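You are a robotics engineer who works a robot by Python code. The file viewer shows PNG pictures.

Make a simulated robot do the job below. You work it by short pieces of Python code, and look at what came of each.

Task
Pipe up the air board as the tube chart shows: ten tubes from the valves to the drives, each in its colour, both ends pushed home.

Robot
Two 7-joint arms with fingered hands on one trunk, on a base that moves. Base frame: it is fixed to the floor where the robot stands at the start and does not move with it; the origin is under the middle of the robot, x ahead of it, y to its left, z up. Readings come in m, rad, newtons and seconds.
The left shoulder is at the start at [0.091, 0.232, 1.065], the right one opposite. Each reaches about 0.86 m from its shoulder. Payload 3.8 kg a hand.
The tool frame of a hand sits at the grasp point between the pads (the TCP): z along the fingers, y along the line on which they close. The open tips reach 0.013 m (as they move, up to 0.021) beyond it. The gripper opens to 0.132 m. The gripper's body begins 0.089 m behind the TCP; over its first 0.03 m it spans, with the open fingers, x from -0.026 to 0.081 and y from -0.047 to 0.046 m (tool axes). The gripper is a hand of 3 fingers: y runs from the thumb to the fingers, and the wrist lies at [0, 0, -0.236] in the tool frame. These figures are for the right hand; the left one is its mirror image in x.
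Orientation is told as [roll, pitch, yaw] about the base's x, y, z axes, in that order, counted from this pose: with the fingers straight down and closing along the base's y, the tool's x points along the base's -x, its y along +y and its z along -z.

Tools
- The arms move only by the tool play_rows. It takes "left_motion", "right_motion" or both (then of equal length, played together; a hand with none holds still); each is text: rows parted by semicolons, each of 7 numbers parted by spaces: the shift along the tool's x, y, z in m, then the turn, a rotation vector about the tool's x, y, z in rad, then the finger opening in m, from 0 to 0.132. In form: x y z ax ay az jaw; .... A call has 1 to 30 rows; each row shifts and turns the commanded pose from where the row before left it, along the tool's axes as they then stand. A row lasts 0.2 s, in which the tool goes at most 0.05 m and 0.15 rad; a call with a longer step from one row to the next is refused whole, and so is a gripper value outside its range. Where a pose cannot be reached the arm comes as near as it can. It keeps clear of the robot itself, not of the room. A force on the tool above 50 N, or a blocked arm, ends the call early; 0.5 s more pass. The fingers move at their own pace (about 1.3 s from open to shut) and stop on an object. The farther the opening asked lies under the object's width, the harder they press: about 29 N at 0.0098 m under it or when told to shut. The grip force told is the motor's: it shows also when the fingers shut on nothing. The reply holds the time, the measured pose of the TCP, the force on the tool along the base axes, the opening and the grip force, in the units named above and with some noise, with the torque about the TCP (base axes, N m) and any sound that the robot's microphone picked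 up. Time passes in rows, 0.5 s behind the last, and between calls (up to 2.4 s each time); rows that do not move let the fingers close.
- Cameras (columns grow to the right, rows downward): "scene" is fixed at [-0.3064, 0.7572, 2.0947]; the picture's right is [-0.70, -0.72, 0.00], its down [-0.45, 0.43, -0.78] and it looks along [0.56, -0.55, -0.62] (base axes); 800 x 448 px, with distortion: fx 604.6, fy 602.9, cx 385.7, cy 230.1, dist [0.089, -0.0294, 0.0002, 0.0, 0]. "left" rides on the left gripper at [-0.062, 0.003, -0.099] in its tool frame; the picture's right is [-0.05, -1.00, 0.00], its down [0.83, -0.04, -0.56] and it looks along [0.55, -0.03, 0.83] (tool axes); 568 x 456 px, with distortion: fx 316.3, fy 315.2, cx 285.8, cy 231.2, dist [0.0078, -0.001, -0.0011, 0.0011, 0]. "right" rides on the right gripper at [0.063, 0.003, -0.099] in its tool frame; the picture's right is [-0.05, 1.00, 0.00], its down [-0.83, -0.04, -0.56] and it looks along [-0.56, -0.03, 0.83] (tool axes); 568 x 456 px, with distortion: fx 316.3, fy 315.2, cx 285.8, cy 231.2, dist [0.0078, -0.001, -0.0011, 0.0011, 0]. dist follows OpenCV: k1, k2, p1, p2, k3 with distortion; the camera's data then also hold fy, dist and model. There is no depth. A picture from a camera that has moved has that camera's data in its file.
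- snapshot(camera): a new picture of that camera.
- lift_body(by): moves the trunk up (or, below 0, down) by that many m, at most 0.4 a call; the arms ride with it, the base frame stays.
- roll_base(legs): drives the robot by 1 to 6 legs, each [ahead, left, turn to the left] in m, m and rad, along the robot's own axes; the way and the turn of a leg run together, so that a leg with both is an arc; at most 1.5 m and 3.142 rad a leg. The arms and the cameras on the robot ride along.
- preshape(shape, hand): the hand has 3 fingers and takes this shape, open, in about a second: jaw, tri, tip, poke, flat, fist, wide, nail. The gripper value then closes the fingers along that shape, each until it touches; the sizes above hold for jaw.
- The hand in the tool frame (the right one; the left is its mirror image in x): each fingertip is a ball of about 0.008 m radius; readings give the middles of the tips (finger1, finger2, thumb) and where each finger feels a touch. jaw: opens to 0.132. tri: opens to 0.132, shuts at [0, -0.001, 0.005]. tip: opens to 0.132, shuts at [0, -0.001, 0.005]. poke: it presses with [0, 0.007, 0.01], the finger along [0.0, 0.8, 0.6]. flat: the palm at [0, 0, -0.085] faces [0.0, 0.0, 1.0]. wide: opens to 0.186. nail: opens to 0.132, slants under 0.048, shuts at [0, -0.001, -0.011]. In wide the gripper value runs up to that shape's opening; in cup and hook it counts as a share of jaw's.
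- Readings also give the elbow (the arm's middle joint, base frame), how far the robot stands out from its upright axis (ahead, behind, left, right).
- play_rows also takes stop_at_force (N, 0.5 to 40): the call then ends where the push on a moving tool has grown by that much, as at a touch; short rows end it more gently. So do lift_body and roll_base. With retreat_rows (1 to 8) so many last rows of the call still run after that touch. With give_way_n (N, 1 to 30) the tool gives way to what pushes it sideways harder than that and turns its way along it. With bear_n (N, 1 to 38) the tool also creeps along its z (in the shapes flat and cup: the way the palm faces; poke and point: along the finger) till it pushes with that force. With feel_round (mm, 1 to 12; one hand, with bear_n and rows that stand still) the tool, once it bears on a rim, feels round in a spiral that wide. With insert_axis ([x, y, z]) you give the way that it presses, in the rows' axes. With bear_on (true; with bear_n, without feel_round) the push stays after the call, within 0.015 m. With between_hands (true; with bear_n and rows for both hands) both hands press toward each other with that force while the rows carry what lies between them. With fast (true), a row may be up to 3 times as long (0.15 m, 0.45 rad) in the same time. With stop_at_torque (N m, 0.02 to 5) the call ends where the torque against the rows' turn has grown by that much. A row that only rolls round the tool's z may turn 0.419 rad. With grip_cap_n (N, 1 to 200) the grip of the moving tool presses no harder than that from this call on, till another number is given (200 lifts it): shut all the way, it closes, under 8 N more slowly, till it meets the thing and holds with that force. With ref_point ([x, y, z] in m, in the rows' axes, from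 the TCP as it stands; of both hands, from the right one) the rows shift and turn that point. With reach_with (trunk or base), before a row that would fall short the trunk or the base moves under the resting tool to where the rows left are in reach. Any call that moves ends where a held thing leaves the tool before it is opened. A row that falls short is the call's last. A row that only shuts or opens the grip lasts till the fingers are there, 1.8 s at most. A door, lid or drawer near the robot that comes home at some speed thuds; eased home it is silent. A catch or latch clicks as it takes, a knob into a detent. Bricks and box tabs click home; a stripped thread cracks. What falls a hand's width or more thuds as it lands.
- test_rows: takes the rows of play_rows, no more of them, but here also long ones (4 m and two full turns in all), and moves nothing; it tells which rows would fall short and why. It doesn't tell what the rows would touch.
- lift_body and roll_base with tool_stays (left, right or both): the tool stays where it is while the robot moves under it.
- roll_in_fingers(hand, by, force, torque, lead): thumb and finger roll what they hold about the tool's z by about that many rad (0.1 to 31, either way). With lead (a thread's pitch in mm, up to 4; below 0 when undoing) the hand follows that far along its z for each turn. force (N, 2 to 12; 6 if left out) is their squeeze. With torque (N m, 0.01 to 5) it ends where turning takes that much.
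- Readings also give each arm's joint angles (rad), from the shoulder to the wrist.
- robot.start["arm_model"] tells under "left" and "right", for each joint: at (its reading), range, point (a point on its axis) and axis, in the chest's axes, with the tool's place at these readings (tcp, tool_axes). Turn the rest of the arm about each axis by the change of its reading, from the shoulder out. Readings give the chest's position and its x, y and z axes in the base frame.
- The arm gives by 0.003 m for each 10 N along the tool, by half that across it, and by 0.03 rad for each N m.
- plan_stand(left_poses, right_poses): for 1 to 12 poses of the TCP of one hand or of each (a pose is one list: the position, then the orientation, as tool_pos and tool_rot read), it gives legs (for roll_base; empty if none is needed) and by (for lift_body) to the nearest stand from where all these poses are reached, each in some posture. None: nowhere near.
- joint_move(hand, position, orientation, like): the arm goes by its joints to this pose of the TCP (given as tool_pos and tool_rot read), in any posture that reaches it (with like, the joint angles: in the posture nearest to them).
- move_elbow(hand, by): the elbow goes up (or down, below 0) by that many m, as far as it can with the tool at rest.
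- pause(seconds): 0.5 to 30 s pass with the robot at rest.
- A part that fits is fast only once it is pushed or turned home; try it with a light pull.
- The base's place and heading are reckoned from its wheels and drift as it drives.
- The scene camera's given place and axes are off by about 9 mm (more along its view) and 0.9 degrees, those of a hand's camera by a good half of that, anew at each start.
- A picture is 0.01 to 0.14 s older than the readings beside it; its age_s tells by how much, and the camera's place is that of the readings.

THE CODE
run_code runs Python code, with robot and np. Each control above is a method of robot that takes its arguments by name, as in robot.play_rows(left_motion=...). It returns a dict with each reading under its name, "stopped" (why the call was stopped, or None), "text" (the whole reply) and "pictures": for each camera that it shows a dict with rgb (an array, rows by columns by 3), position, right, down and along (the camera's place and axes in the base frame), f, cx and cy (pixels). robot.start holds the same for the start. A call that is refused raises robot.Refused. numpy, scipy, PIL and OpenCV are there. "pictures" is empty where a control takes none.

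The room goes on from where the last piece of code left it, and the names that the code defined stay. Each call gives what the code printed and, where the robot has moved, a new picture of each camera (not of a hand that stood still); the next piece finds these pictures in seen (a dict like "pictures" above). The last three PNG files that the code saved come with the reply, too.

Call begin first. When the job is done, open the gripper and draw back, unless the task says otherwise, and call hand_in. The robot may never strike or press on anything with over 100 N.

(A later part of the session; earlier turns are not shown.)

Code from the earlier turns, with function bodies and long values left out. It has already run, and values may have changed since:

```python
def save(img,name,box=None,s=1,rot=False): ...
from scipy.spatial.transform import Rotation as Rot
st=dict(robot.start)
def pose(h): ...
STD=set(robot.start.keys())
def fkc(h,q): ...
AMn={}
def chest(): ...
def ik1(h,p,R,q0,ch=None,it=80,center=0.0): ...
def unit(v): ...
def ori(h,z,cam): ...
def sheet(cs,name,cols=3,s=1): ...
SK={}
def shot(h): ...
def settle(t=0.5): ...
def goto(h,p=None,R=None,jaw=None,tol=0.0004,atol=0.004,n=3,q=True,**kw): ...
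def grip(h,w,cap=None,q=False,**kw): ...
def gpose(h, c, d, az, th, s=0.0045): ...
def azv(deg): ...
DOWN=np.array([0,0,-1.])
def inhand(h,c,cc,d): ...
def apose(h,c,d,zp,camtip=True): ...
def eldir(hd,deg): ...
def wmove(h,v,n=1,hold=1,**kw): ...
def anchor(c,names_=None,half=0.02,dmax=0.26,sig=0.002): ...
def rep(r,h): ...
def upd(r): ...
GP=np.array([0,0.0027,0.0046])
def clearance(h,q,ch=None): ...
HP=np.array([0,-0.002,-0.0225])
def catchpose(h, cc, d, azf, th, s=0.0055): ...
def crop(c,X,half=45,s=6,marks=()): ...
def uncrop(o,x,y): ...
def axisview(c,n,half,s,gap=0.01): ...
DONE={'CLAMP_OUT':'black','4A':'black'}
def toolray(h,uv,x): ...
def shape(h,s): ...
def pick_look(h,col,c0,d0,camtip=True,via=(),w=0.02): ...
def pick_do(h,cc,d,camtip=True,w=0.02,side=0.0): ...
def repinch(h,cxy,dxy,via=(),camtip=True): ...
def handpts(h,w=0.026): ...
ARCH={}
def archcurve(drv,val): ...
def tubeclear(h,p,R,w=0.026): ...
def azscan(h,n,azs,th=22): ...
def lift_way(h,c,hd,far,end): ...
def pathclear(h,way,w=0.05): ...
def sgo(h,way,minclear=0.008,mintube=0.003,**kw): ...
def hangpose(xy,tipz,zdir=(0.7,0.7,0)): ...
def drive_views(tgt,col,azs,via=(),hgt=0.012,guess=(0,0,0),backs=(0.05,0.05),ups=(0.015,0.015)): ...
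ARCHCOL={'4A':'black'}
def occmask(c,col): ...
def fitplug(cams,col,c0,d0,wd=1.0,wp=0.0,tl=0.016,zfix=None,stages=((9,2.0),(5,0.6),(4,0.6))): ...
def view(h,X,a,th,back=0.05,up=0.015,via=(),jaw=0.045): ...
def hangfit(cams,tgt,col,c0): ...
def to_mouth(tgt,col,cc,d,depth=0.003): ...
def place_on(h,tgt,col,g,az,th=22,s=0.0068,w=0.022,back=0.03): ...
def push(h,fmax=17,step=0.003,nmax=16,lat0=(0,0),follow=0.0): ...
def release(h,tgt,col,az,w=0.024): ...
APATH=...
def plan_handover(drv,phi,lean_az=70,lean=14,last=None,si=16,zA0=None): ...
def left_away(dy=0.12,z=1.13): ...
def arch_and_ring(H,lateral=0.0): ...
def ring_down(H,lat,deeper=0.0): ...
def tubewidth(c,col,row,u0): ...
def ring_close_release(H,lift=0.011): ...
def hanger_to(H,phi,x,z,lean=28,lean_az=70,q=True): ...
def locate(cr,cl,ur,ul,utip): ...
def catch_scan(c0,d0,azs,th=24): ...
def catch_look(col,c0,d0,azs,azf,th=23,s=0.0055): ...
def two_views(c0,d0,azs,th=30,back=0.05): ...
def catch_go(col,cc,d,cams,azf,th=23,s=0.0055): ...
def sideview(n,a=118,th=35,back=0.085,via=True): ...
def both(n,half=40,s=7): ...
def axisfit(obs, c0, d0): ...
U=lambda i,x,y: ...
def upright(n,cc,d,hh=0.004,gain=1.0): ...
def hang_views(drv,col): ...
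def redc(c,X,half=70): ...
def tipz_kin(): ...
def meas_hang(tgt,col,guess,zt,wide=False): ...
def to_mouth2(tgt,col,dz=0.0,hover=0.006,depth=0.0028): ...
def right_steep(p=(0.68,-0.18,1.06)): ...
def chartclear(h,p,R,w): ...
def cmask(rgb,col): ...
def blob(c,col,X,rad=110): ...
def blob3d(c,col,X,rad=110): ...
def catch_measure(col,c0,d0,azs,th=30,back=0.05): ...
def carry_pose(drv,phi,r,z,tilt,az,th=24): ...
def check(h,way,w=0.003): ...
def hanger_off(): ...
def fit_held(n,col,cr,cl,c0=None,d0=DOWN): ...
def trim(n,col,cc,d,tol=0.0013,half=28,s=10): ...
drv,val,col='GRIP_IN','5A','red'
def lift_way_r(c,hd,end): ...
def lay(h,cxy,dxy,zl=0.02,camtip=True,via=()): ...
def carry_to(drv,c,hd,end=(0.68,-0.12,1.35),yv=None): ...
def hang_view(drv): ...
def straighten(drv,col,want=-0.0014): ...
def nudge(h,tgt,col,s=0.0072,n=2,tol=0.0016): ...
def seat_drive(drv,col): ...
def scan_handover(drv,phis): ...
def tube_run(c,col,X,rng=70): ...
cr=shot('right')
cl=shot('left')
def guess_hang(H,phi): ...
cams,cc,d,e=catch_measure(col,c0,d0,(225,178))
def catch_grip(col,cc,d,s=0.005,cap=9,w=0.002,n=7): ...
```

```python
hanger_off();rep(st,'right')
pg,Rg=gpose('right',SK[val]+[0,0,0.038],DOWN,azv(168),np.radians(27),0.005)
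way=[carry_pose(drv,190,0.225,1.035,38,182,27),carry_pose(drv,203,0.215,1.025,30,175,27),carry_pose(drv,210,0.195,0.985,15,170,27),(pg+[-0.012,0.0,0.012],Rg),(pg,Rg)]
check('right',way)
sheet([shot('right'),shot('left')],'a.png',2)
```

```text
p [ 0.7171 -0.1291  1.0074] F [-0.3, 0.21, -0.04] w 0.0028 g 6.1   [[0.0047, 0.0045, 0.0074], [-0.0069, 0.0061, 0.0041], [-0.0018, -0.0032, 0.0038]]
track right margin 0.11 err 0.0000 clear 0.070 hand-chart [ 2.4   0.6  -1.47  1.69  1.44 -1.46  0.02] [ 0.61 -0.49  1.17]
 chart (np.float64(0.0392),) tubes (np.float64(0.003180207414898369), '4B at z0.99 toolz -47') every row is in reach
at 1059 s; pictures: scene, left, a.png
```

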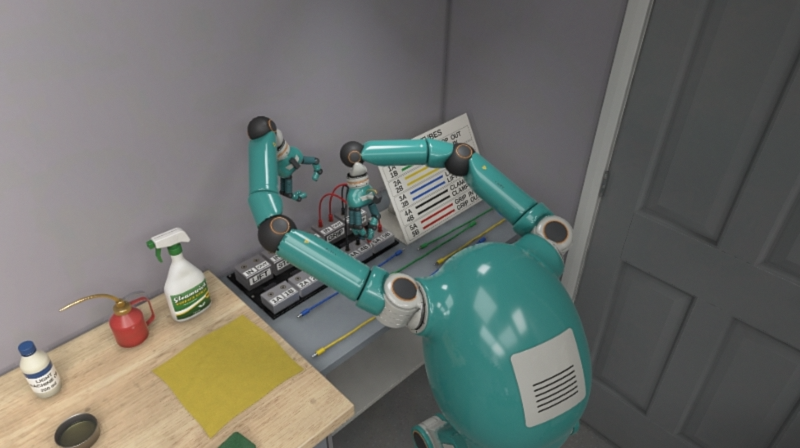

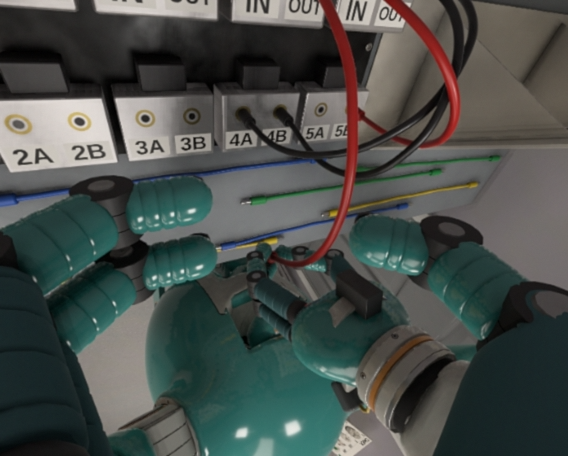

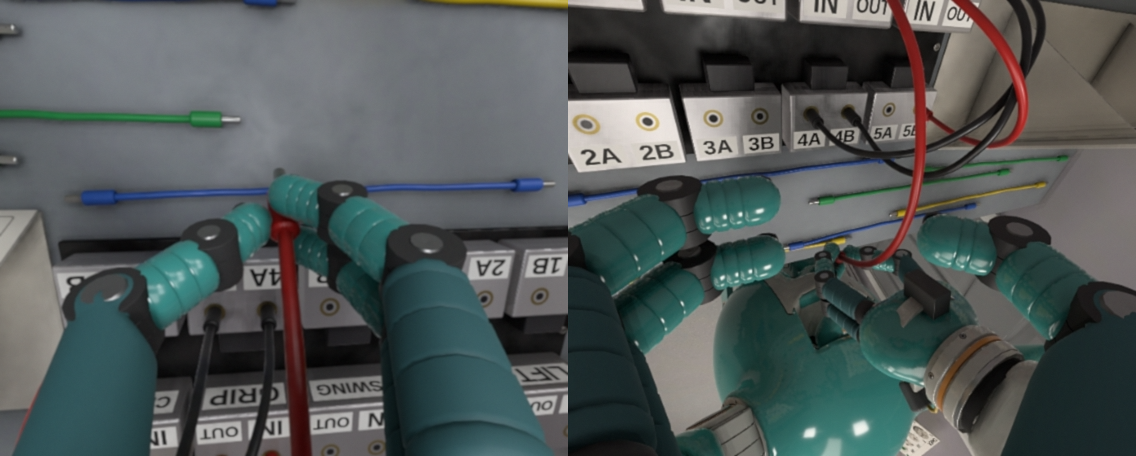

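```python
r=sgo('right',way[:3],dp=0.012,da=0.06);settle();rep(st,'right');a=shot('right');b=shot('left')
r=sgo('right',way[3:],dp=0.008,da=0.05,mintube=-0.003);settle();rep(st,'right')
sheet([a,b],'c.png',2)
def side_far(val,drv,a=74,th=38,back=0.14):
    shape('left','jaw');ARCH[val]=archcurve(drv,val)
    try:
        grip('left',0.07,q=True);p,R=pose('left');sgo('left',[(p+[0,0.05,0],R)]);sideview(val,a,th,back)
    finally: del ARCH[val]
side_far(val,drv,72,38,0.145)
cr,cl,k=both(val,30,9);cc,d=fit_held(val,col,cr,cl)
```

```text
p [ 0.7759 -0.2253  0.9952] F [-0.06, -0.2, 0.1] w 0.0028 g 6.1   [[0.005, 0.0051, 0.0059], [-0.0075, 0.0061, 0.004], [-0.0007, -0.003, 0.0035]]
  p [ 0.8139 -0.2299  0.9384] F [-0.17, -0.01, -0.27] w 0.0028 g 6.5   [[0.005, 0.0048, 0.0054], [-0.0069, 0.0056, 0.0044], [-0.0015, -0.0033, 0.0046]]
3 rings dl=[ 0.6 -1.5  1.5] mm res 0.42 px | 1 rings dl=[-0.2 -1.7  0.2] mm res 0.01 px
Traceback (most recent call last):
  File "code163", line 10, in <module>
    cr,cl,k=both(val,30,9);cc,d=fit_held(val,col,cr,cl)
            ~~~~^^^^^^^^^^
  File "code101", line 9, in both
    save(np.hstack([k[0][0],k[1][0]]),'a.png');return cr,cl,k
         ~~~~~~~~~^^^^^^^^^^^^^^^^^^^
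ValueError: all the input array dimensions except for the concatenation axis must match exactly, but along dimension 0, the array at index 0 has size 560 and the array at index 1 has size 540
at 1073 s; pictures: scene, right, left, c.png
```

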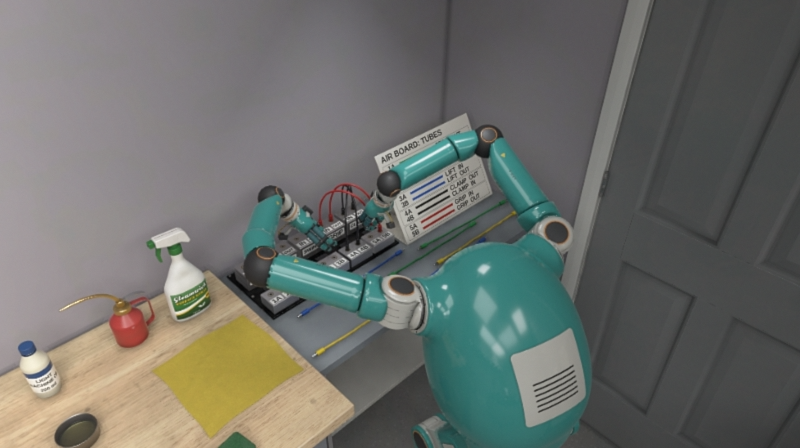

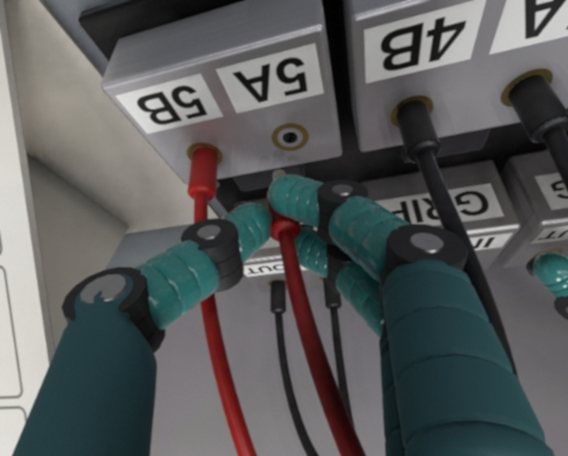

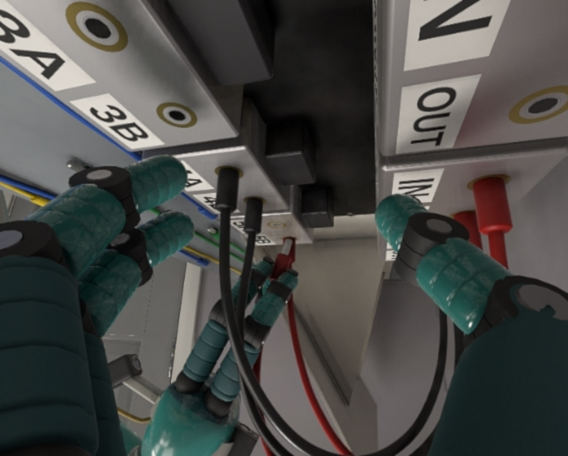

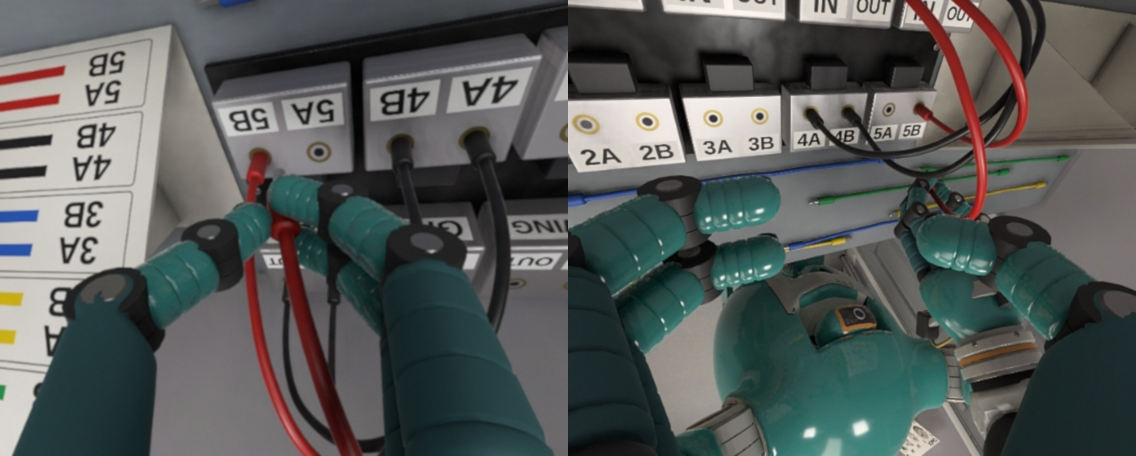

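```python
cr,cl,k=both(val,28,10);cc,d=fit_held(val,col,cr,cl,SK[val]+[0.001,-0.002,0.037],unit([0.22,-0.1,-1]))
```

```text
3 rings dl=[ 0.6 -1.5  1.5] mm res 0.42 px | 1 rings dl=[-0.1 -1.7  0.2] mm res 0.03 px
tip [ 8.7 -8.4 11.7] [ 0.17   -0.1344 -0.9762] 0.21 (array([-0.0009,  0.0043,  0.0122]), array([ 0.2706, -0.0939,  0.9581]))
at 1073 s; pictures: a.png, b.png
```

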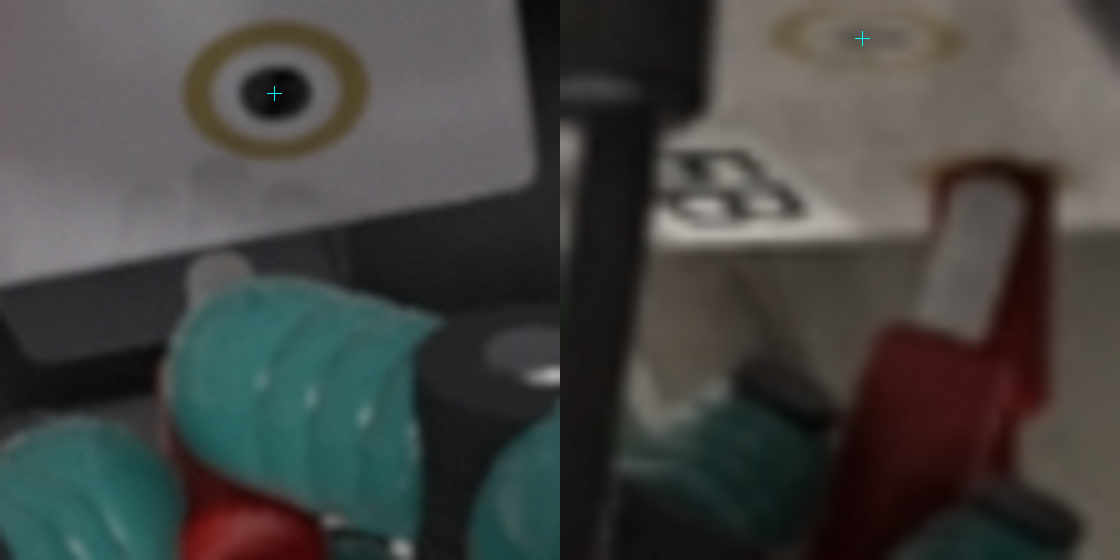

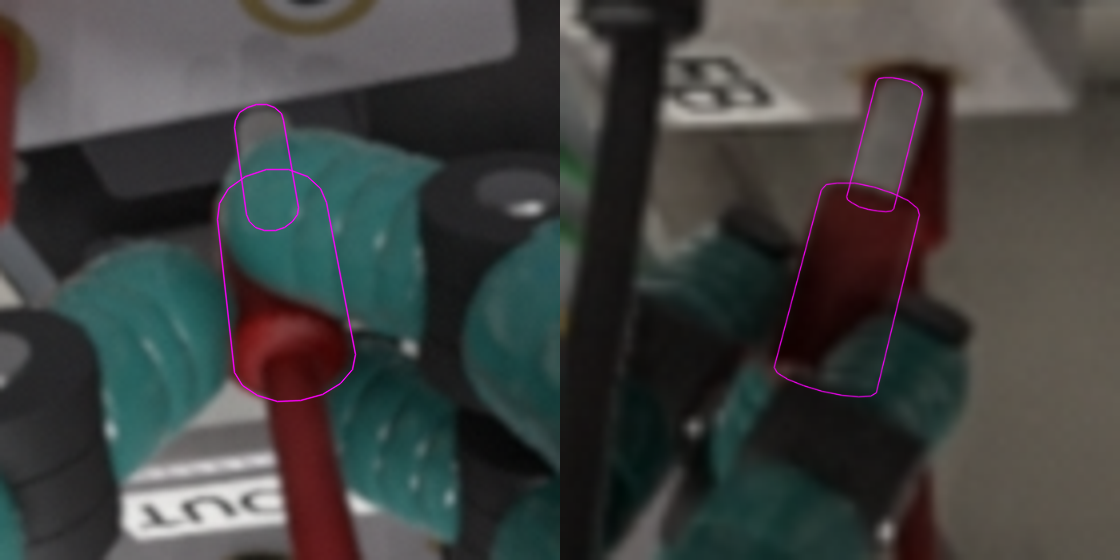

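```python
cc1,d1=upright(val,cc,d,0.004,0.9)
cr,cl,k=both(val,28,10);cc,d=fit_held(val,col,cr,cl,cc1,d1);rep(settle(),'right')
```

```text
turn 11.3 deg, clear (np.float64(0.008074572584971261), '4B at z0.98 toolz -47')
3 rings dl=[ 0.5 -1.5  1.5] mm res 0.40 px | 0 rings dl=[0. 0. 0.] mm res 0.00 px
tip [-0.7  0.9  4.9] [ 0.0234 -0.0063 -0.9997] 0.20 (array([-0.0013,  0.0031,  0.012 ]), array([ 0.2636, -0.0873,  0.9607]))
  p [ 0.8097 -0.2257  0.9328] F [-0.04, -0.31, -0.1] w 0.0028 g 6.3   [[0.0051, 0.0048, 0.0062], [-0.0072, 0.006, 0.0037], [-0.0012, -0.0033, 0.0042]]
at 1078 s; pictures: scene, right, a.png, b.png
```

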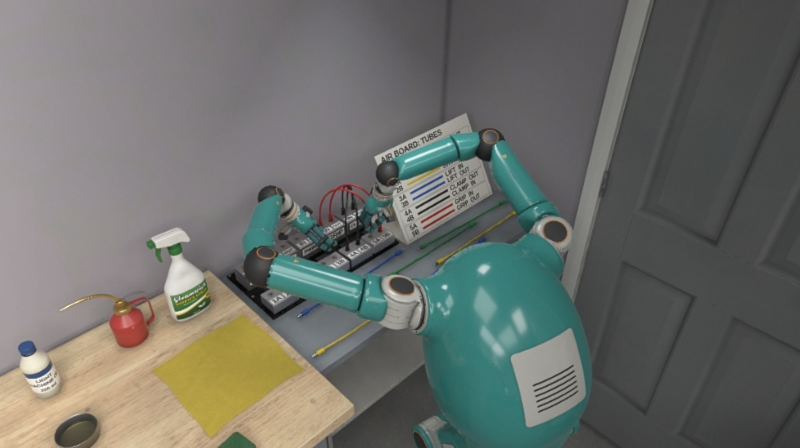

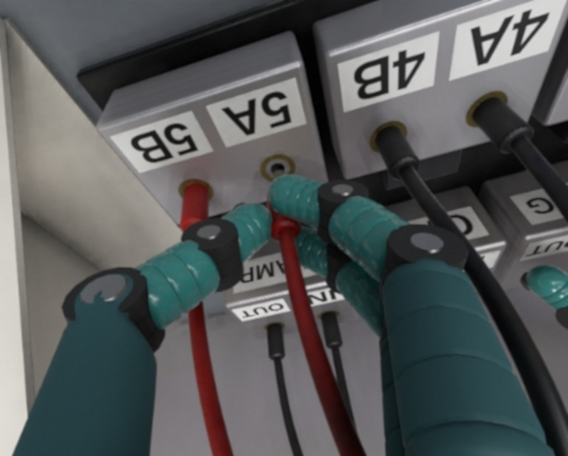

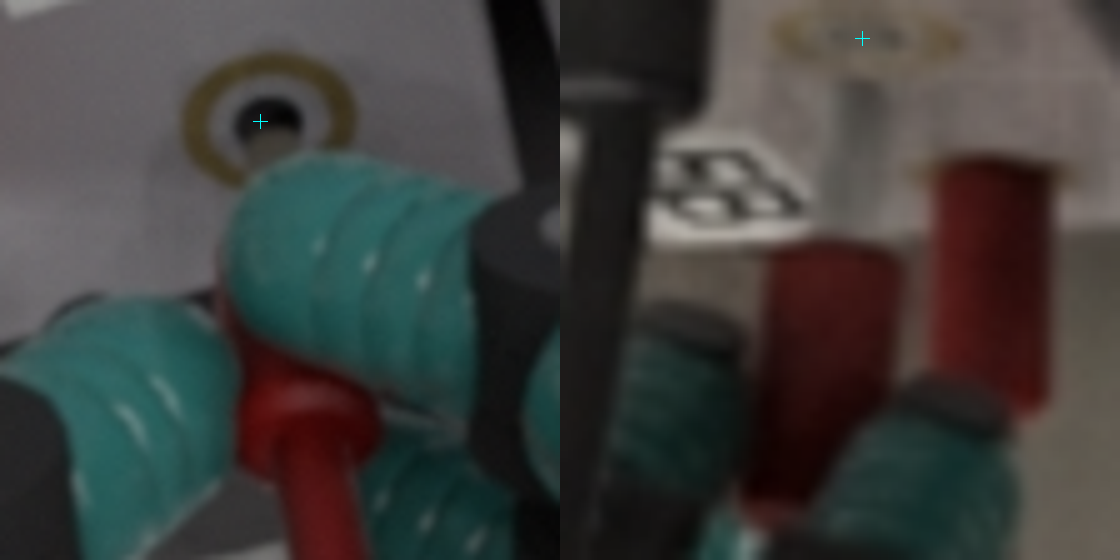

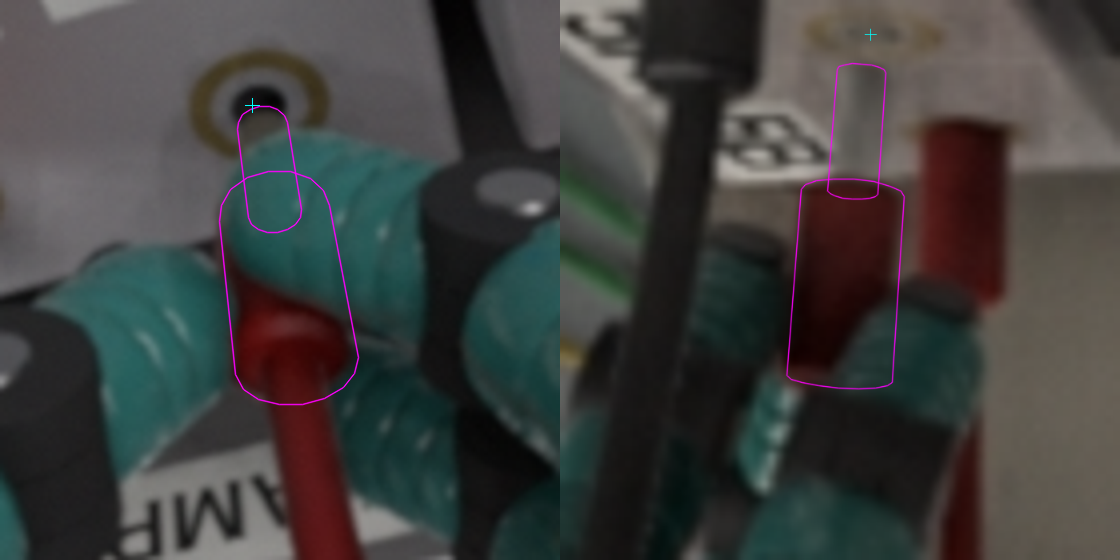

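```python
wmove('right',[0.0007,0,-0.003],1,2)
sn=push('right',fmax=17,nmax=12);cr,cl,k=both(val,28,10)
```

```text
push -3:-0N, -6:3N, -8:5N, -8:8N, -10:8N, -11:12N, -13:15N, -17:17N, -20:15N, -22:15N, -23:17N, -24:22N | side [ 2.5 -1.6] w 4.9
3 rings dl=[ 0.5 -1.6  1.5] mm res 0.37 px | 0 rings dl=[0. 0. 0.] mm res 0.00 px
at 1089 s; pictures: scene, right, a.png
```

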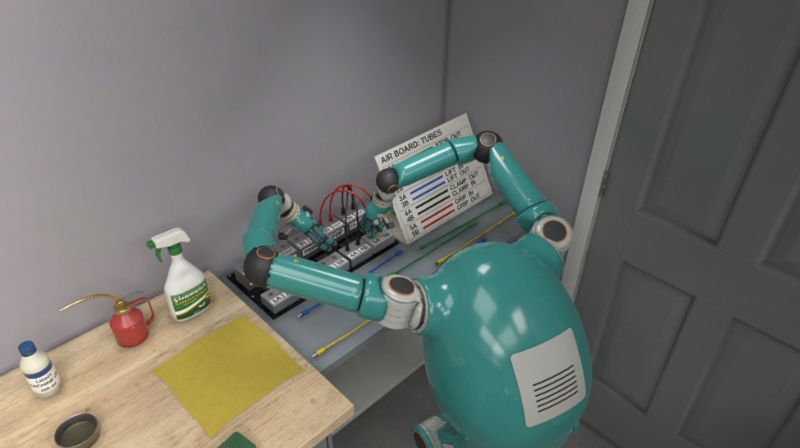

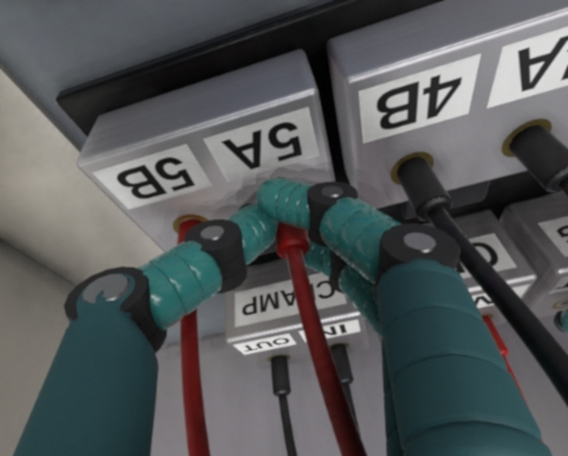

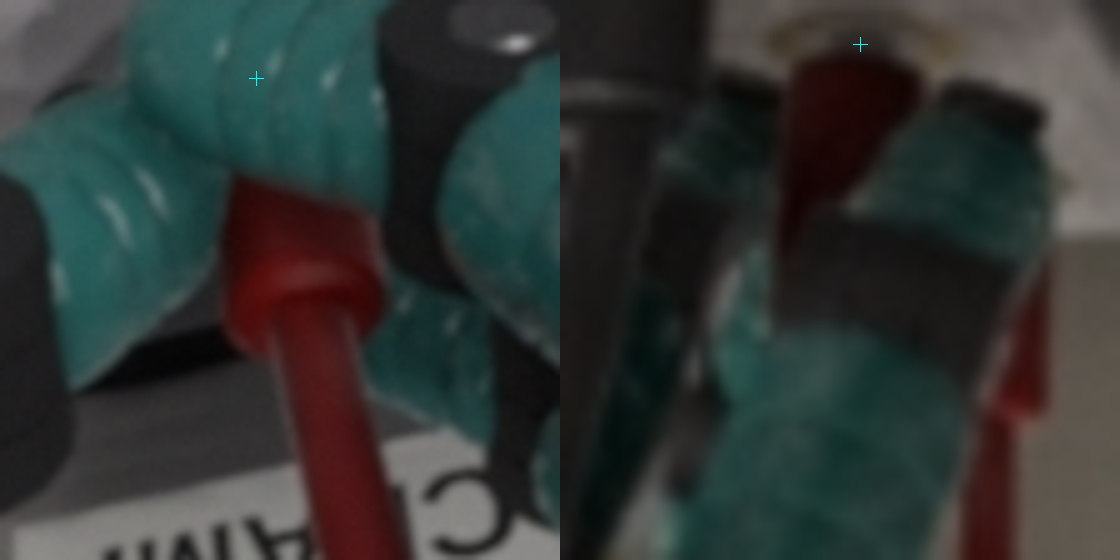

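```python
def repush(h,n,col,az,th=20,gap=3.2,w=0.016):
    grip(h,w,q=True);settle();wmove(h,[0,0,0.008],2,2)
    im,g=place_on(h,n,col,gap,az,th=th,s=0.008,w=w,back=0.004);save(im,'c.png')
    r=grip(h,0.001,cap=12,q=True);r=grip(h,0.001,q=True);rep(r,h);print(r[h+'_fingertips'])
    return push(h,fmax=20,nmax=9)
sn=repush('right',val,col,168,22);cr,cl,k=both(val,28,10)
```

```text
hand error [0.2 0.3 0.3] gap 2.1 [-0.0559 -0.0316 -0.9979] 0 rings dl=[0. 0. 0.] mm res 0.00 px
  p [ 0.8144 -0.2263  0.9177] F [-0.27, -2.27, -0.05] w 0.0019 g 12.3   [[0.0067, 0.0096, 0.0083], [-0.0049, 0.0049, 0.0044], [0.0012, -0.0022, 0.0035]]
[[0.0122, 0.0104, 0.005], [-0.0118, 0.0064, 0.0038], [-0.0004, -0.0078, 0.0041]]
 push -0:4N, -0:6N, -1:11N, -5:12N snap, -5:17N, -7:19N | side [-1.1 -2.3] w 4.7
3 rings dl=[-0.8 -0.6  0.4] mm res 0.29 px | 0 rings dl=[0. 0. 0.] mm res 0.00 px
at 1106 s; pictures: scene, right, c.png, a.png
```

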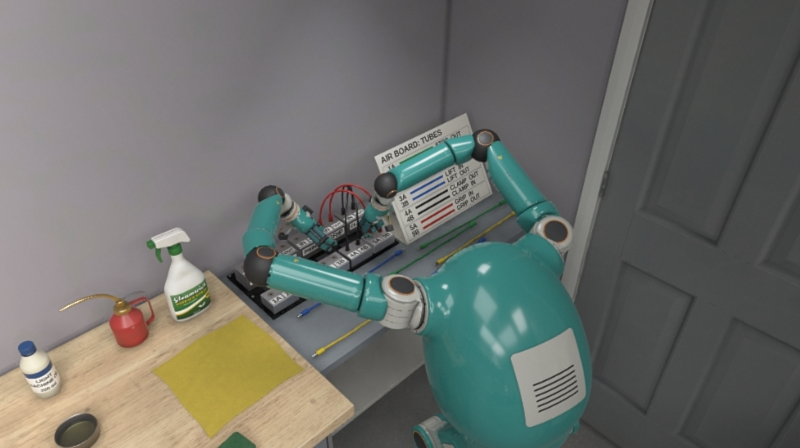

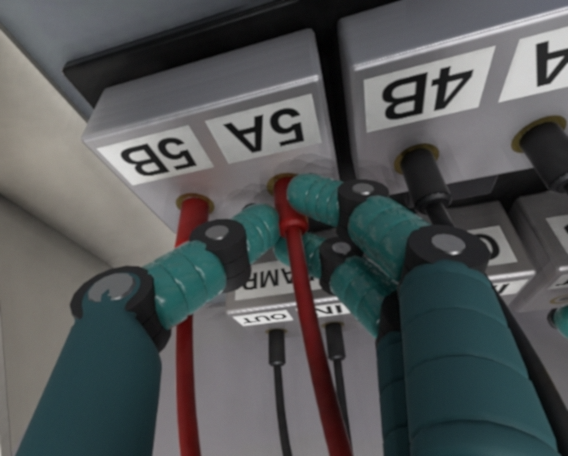

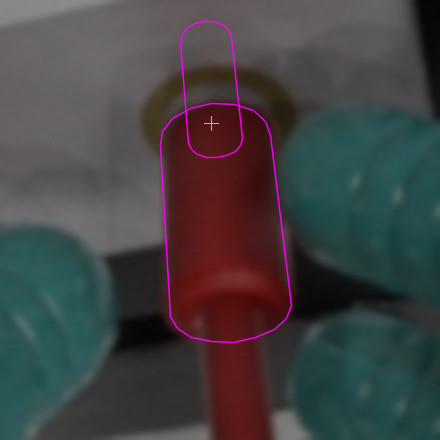

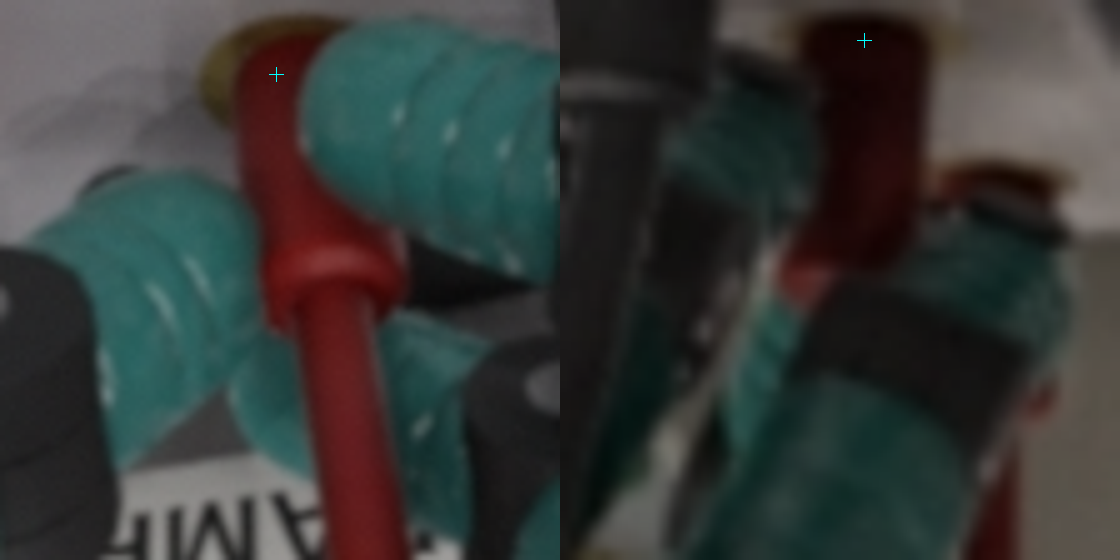

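```python
im,g=release('right',val,col,168,w=0.016);save(im,'b.png')
DONE[val]=col;ARCH[val]=archcurve(drv,val);ARCHCOL[val]=col
p,R=pose('right');sgo('right',[(p+[-0.05,0.005,0.012],R),(np.array([0.67,-0.2,1.03]),ori('right',[0.25,0,-1],azv(165)))],jaw=0.016,mintube=-0.003)
p,R=pose('left');sgo('left',[(p+[0.0,0.08,0.06],R),(np.array([0.80,0.15,1.12]),ori('left',[0.15,-0.3,-1],[-0.3,1,0]))],jaw=0.06)
print({k:v for k,v in st.items() if not k.startswith(('left','right','text'))})
for h in('left','right'):
    cp,cR=chest();pos,R,pts,_=fkc(h,np.array(st[h+'_joint angles']));print(h,pts@cR.T+cp,AMn[h]['rng'])
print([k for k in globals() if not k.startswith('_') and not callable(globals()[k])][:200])
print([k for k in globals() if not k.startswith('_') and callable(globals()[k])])
```

```text
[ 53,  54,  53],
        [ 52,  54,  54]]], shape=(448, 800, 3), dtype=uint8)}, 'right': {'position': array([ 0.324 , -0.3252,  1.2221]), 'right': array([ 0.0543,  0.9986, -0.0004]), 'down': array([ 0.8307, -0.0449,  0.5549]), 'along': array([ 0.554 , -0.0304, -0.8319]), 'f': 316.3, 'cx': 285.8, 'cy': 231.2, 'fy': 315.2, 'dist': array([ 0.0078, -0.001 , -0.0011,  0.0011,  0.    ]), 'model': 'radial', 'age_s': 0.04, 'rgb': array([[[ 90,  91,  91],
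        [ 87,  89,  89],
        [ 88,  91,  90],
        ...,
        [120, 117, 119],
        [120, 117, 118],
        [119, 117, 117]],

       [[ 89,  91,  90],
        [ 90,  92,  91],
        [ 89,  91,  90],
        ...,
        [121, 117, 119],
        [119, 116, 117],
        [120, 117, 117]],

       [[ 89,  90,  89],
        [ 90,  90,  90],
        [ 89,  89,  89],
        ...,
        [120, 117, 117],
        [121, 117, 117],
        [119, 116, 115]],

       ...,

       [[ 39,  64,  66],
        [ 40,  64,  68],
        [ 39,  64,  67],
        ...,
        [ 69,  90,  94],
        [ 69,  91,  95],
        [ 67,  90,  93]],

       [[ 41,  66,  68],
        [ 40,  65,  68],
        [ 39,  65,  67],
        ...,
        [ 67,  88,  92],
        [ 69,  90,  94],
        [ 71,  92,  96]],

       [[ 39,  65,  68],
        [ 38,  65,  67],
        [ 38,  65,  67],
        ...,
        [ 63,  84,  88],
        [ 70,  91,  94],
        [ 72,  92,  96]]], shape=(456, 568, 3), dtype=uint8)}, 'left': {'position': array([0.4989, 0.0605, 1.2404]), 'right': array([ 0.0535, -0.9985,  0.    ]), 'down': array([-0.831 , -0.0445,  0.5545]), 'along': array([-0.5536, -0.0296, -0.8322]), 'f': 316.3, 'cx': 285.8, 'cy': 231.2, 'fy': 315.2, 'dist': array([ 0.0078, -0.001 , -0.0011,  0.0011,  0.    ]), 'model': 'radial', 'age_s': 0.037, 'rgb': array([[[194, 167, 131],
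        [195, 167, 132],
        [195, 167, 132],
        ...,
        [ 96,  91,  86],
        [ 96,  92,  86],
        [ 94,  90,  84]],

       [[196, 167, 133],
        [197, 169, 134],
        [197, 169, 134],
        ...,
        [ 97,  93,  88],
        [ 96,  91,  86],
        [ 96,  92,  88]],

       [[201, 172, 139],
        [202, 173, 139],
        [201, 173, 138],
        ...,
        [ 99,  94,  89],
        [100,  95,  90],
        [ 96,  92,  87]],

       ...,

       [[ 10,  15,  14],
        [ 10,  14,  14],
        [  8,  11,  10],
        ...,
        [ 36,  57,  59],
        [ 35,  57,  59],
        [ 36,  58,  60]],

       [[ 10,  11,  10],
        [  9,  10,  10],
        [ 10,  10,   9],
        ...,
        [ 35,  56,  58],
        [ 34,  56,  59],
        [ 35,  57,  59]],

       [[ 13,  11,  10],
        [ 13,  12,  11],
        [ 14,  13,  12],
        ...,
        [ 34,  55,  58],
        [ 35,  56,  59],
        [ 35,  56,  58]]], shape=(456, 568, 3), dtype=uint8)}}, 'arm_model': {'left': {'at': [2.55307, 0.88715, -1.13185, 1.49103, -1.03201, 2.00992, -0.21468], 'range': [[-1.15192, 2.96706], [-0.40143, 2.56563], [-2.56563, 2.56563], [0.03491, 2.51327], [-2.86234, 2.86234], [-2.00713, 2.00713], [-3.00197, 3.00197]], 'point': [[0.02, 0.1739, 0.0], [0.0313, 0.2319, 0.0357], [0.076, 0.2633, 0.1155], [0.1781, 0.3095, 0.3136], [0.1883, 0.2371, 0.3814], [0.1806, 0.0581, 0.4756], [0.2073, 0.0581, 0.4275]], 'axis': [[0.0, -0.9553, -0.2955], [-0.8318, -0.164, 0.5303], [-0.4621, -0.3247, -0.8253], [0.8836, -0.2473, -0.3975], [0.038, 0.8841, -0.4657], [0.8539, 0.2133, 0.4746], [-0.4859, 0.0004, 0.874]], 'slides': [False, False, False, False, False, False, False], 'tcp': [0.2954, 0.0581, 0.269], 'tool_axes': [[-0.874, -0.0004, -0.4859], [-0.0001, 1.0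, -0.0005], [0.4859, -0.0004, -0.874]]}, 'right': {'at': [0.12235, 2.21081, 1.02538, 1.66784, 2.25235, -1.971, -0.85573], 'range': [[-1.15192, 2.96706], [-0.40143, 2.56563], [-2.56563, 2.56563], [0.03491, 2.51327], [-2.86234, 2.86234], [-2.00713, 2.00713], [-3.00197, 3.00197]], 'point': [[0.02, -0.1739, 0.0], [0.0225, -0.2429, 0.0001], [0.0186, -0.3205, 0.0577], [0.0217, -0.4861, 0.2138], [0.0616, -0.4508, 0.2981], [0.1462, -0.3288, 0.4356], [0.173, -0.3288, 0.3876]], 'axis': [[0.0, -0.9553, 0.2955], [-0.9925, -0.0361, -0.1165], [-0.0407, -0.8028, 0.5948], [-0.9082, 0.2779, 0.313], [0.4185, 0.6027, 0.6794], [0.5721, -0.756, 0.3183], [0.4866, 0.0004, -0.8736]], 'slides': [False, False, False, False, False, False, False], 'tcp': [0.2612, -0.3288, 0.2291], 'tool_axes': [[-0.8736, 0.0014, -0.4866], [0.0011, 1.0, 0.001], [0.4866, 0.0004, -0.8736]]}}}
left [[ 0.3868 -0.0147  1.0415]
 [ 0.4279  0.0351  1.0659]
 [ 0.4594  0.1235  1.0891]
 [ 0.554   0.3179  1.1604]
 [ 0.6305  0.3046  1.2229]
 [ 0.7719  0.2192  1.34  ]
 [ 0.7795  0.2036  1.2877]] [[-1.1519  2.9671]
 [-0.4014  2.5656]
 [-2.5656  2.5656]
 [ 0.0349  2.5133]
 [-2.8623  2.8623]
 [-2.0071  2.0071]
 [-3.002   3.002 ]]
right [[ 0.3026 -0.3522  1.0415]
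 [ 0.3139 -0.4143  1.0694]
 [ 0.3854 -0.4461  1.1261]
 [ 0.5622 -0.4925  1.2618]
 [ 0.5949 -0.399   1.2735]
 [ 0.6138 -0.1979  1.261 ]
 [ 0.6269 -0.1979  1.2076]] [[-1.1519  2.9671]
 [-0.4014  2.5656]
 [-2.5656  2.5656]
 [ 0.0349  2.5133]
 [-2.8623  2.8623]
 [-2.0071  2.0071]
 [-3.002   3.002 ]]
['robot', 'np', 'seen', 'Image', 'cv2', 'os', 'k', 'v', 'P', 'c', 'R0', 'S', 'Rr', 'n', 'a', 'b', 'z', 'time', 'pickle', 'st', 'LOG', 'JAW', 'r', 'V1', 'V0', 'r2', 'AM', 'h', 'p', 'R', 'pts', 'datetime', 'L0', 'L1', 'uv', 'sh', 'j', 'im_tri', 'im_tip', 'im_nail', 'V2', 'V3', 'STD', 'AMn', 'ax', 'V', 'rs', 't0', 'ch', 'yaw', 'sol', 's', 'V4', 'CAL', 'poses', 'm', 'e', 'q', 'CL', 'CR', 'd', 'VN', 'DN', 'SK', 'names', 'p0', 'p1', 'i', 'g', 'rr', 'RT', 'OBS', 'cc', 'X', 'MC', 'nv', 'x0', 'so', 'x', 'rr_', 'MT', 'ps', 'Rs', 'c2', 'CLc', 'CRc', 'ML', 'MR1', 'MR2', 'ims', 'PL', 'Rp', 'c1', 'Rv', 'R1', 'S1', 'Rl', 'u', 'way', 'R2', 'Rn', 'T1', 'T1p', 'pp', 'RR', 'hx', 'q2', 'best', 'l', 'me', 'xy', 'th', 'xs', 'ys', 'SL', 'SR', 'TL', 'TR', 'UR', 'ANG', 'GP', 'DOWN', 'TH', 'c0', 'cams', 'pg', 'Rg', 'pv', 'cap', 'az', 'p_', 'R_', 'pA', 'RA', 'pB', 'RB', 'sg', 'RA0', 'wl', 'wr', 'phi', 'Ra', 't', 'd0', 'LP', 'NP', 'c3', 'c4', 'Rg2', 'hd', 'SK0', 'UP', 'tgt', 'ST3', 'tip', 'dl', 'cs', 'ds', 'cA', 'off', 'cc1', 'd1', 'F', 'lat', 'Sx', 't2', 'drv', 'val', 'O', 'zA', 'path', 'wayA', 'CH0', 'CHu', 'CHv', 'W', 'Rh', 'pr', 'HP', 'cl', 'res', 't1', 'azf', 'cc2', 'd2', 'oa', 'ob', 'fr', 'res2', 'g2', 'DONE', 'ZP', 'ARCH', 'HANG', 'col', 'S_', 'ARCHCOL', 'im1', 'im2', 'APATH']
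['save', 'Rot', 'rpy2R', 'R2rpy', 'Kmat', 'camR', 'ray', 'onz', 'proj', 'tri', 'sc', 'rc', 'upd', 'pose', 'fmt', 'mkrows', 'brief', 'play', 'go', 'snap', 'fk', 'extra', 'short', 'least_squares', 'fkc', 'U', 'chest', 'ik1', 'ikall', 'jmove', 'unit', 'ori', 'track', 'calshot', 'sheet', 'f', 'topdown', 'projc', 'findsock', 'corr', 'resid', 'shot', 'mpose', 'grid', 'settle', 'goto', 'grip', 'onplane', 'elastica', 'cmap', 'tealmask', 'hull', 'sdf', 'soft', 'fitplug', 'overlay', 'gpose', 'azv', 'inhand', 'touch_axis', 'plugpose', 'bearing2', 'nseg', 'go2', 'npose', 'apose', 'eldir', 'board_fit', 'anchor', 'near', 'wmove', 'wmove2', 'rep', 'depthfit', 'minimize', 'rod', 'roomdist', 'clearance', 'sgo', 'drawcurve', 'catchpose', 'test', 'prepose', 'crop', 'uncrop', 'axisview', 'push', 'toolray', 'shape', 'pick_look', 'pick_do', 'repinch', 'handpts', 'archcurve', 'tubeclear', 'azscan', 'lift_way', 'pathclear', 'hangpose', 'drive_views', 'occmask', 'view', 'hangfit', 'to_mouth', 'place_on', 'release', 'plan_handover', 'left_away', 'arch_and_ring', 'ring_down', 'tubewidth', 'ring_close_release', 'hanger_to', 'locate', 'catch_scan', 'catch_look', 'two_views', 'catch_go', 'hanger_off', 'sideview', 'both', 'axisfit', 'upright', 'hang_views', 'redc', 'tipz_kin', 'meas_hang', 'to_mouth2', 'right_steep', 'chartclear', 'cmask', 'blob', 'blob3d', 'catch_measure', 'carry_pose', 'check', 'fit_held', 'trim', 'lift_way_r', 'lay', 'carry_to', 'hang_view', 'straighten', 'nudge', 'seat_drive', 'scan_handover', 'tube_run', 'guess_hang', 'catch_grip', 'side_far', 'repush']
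at 1112 s; pictures: scene, right, left, b.png
```

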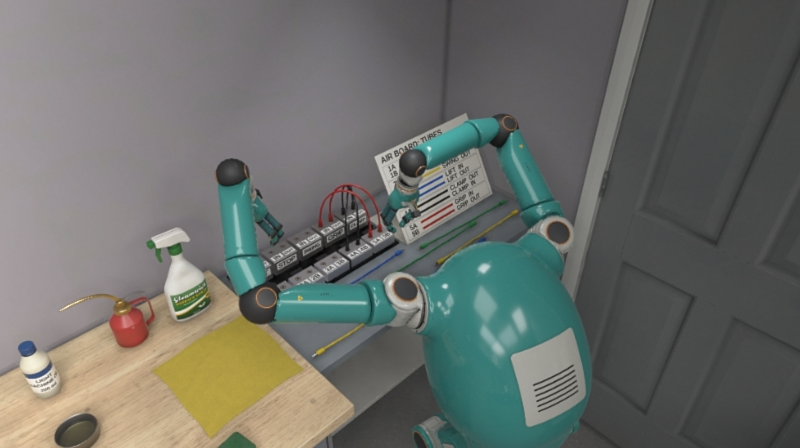

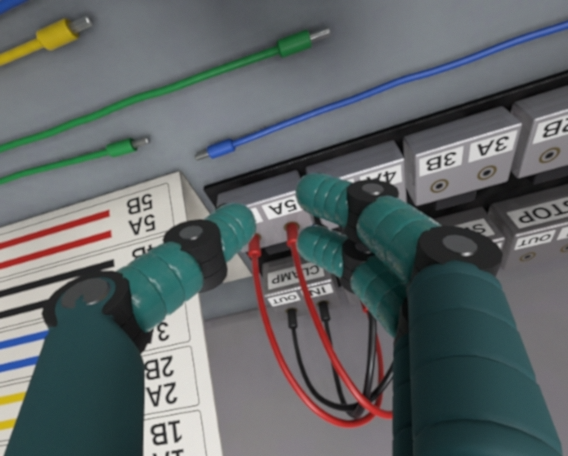

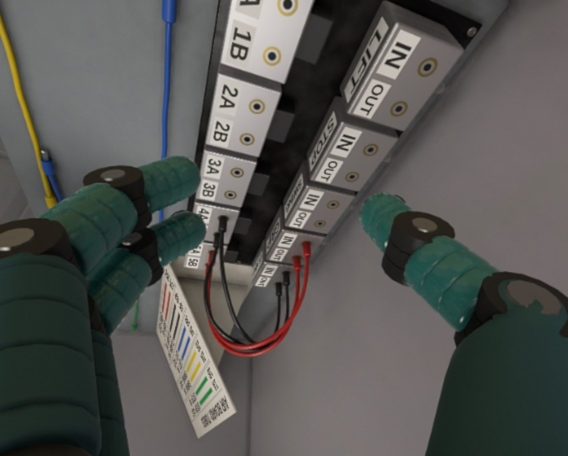

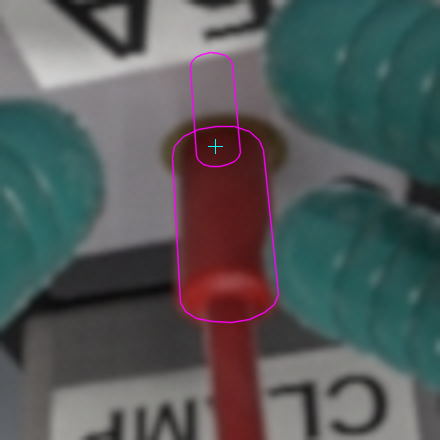

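```python
print([k for k in STD])
def chest_at(x,y,t):
    Rz=Rot.from_euler('z',t).as_matrix();return np.array([x,y,0])+Rz@[0.047,0,1.051],Rz@Rot.from_euler('y',0.506).as_matrix()
print(chest(),chest_at(0.282,-0.168,-0.243))
QS={'hang':[2.13,0.42,-0.4,1.2,1.11,-0.86,1.63],'arch':[1.98,0.47,-1.31,1.94,-0.06,-0.7,0.8],'catch':[2.2,0.32,-0.98,1.05,2.13,-1.64,-0.52],'valve':[2.23,0.6,-1.27,1.57,1.56,-1.33,-0.6],'L':[2.1,1.3,-1.3,1.2,-0.8,1.6,0.2],'ring':[2.38,1.22,-1.28,1.08,-0.9,1.83,-1.18]}
def feas(h,pr,q0,ch):
    q,e,m,el=ik1(h,pr[0],pr[1],q0,ch,center=0.2);cl=clearance(h,q,ch);return ('%.2f'%m if e<0.002 else 'X%.0f'%(e*1000))+('' if cl[0]>0.02 else '(%s %.0f)'%(cl[1],cl[0]*1000))
def keyposes(drv,val,phi,phih,azc,azv_,azd=88):
    O=SK[drv]+[0,0,0.022];u=azv(phi);x,z,e=APATH[-1];out=[]
    out.append(('hang','right',hangpose(SK[drv][:2],0.925),'hang'))
    out.append(('Ldrv','left',gpose('left',SK[drv]+[0,0,0.025],DOWN,azv(azd),np.radians(22)),'L'))
    out.append(('arch','right',apose('right',O+u*x+[0,0,z],eldir(u,e),azv(phi-90)),'arch'))
    Rh=ori('left',-azv(70)*np.tan(np.radians(18))+DOWN,-u);out.append(('ring','left',(O+u*0.06+[0,0,0.19],Rh),'ring'))
    uh=azv(phih);Rh=ori('left',-azv(70)*np.tan(np.radians(28))+DOWN,-uh);out.append(('hanger','left',(O+uh*0.09+[0,0,0.15]-Rh@HP,Rh),'ring'))
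    u2=azv(phih-6);out.append(('catch','right',catchpose('right',O+u2*0.232+[0,0,0.072],unit(u2*0.71+DOWN*0.7),azc,27),'catch'))
    out.append(('valve','right',gpose('right',SK[val]+[0,0,0.038],DOWN,azv(azv_),np.radians(15)),'valve'))
    return out
JOBS=[('SWING_OUT','2B',140,160,195,190),('SWING_IN','2A',140,160,195,170),('STOP_OUT','1A',140,160,200,200),('STOP_IN','1B',145,170,200,205),('LIFT_OUT','3B',160,200,205,150),('LIFT_IN','3A',165,205,205,165)]
for stand in[(0.282,-0.168,-0.243),(0.2576,-0.115,0.011),(0.28,-0.115,0.0),(0.27,-0.10,0.2),(0.27,-0.06,0.0),(0.27,-0.06,0.15)]:
    print(stand);ch=chest_at(*stand)
    for J in JOBS: print('  %-10s'%J[0],'  '.join('%s %s'%(n,feas(h,pr,QS[qk],ch)) for n,h,pr,qk in keyposes(*J)))
```

```text
['text', 'right_fingertips', 'left_grip_width', 'left_shape', 'pictures', 'left_tool_pos', 'trunk travel left (down, up)', 'right_wrist_force', 'stands out', 'right_joint angles', 'left_grasp_force', 'robot x, y, heading', 'left_ft_torque', 'stopped', 'arm_model', 'right_tool_pos', 't', 'left_elbow', 'chest axes', 'right_elbow', 'right_grip_width', 'left_joint angles', 'chest position', 'right_tool_rot', 'right_grasp_force', 'left_wrist_force', 'left_tool_rot', 'right_ft_torque', 'left_fingertips', 'right_shape']
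(array([ 0.3277, -0.1792,  1.0512]), array([[ 0.8494,  0.2419,  0.4691],
       [-0.2117,  0.9703, -0.117 ],
       [-0.4835,  0.    ,  0.8754]])) (array([ 0.3276, -0.1793,  1.051 ]), array([[ 0.849 ,  0.2406,  0.4704],
       [-0.2105,  0.9706, -0.1166],
       [-0.4847,  0.    ,  0.8747]]))
(0.282, -0.168, -0.243)
  SWING_OUT  hang 0.60  Ldrv 0.56  arch 0.61  ring 0.10  hanger 0.32  catch 0.38  valve 0.17
  SWING_IN   hang 0.53  Ldrv 0.54  arch 0.50  ring 0.06  hanger 0.27  catch X3  valve X64
  STOP_OUT   hang 0.44  Ldrv 0.51  arch 0.35  ring 0.01  hanger 0.20  catch X32  valve X138
  STOP_IN    hang 0.31  Ldrv 0.47  arch 0.31  ring X8  hanger 0.17  catch X53  valve X92
  LIFT_OUT   hang X39  Ldrv 0.42  arch 0.38  ring X19  hanger 0.16  catch X70  valve 0.37
  LIFT_IN    hang X84  Ldrv 0.37(fore-bottle -7)  arch 0.32  ring X31  hanger 0.10  catch X94  valve 0.33
(0.2576, -0.115, 0.011)
  SWING_OUT  hang 0.94  Ldrv 0.26  arch 0.46  ring X27  hanger 0.30  catch 0.44  valve 0.48
  SWING_IN   hang 0.84  Ldrv 0.43  arch 0.57  ring X23  hanger 0.27  catch 0.44  valve 0.40
  STOP_OUT   hang 0.72  Ldrv 0.41  arch 0.74  ring X23  hanger 0.23  catch 0.45  valve X12
  STOP_IN    hang 0.64  Ldrv 0.39  arch 0.72  ring X23  hanger 0.21  catch 0.31  valve 0.46
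  LIFT_OUT   hang 0.55  Ldrv 0.33  arch 0.80  ring X22  hanger 0.20  catch X11  valve 0.40
  LIFT_IN    hang 0.48  Ldrv X2(fore-bottle -1)  arch 0.78  ring X29  hanger 0.15  catch X31  valve 0.43
(0.28, -0.115, 0.0)
  SWING_OUT  hang 0.93  Ldrv 0.52  arch 0.40  ring X12  hanger 0.35  catch 0.47  valve 0.48
  SWING_IN   hang 0.82  Ldrv 0.51  arch 0.52  ring X11  hanger 0.32  catch 0.46  valve 0.41
  STOP_OUT   hang 0.70  Ldrv 0.49  arch 0.69  ring X11  hanger 0.27  catch 0.48  valve 0.18
  STOP_IN    hang 0.62  Ldrv 0.46  arch 0.70  ring X13  hanger 0.25  catch 0.35  valve 0.49
  LIFT_OUT   hang 0.53  Ldrv 0.42(fore-bottle 20)  arch 0.74  ring X12  hanger 0.24  catch 0.03  valve 0.40
  LIFT_IN    hang 0.46  Ldrv 0.38(fore-bottle -9)  arch 0.76  ring X44  hanger 0.20  catch X20  valve 0.43
(0.27, -0.1, 0.2)
  SWING_OUT  hang 0.85  Ldrv X36  arch 0.21(upper-chart 18)  ring X63  hanger X2  catch 0.51  valve 0.48
  SWING_IN   hang 0.83  Ldrv X30  arch 0.32(upper-chart 9)  ring X53  hanger 0.14  catch 0.51  valve 0.42
  STOP_OUT   hang 0.82  Ldrv X25  arch 0.47(upper-chart 8)  ring X48  hanger 0.13  catch 0.52  valve 0.47
  STOP_IN    hang 0.83  Ldrv X24  arch 0.53(upper-chart 14)  ring X45  hanger 0.14  catch 0.42  valve 0.50
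  LIFT_OUT   hang 0.71  Ldrv X31  arch 0.52(upper-chart 10)  ring X43  hanger 0.11  catch 0.15  valve 0.39
  LIFT_IN    hang 0.63  Ldrv X33(fore-bottle 4)  arch 0.61(upper-chart 13)  ring X46  hanger X3  catch 0.07  valve 0.42
(0.27, -0.06, 0.0)
  SWING_OUT  hang 0.96  Ldrv 0.38  arch 0.30  ring X26  hanger 0.35  catch 0.46  valve 0.50
  SWING_IN   hang 0.95  Ldrv 0.49  arch 0.40  ring X17  hanger 0.33  catch 0.46  valve 0.43
  STOP_OUT   hang 0.83  Ldrv 0.48  arch 0.54  ring X13  hanger 0.30  catch 0.48  valve 0.48
  STOP_IN    hang 0.73  Ldrv 0.47  arch 0.60  ring X8  hanger 0.29  catch 0.37  valve 0.50
  LIFT_OUT   hang 0.63  Ldrv 0.44(fore-bottle 12)  arch 0.60  ring X17  hanger 0.28  catch 0.09  valve 0.41
  LIFT_IN    hang 0.56  Ldrv 0.41(fore-bottle -19)  arch 0.70  ring X33  hanger 0.24  catch 0.00  valve 0.44
(0.27, -0.06, 0.15)
  SWING_OUT  hang 0.90  Ldrv X33  arch 0.17  ring X60  hanger 0.20  catch 0.49  valve 0.49
  SWING_IN   hang 0.87  Ldrv X25  arch 0.26  ring X51  hanger 0.23  catch 0.50  valve 0.43
  STOP_OUT   hang 0.85  Ldrv X17  arch 0.40(upper-chart 18)  ring X41  hanger 0.22  catch 0.52  valve 0.48
  STOP_IN    hang 0.86  Ldrv X12  arch 0.45  ring X36  hanger 0.22  catch 0.41  valve 0.51
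  LIFT_OUT   hang 0.75  Ldrv X12  arch 0.45  ring X31  hanger 0.21  catch 0.16  valve 0.40
  LIFT_IN    hang 0.66  Ldrv X20(fore-bottle -5)  arch 0.54  ring X33  hanger 0.17  catch 0.10  valve 0.43
at 1112 s; pictures: none, as the robot has not moved
```

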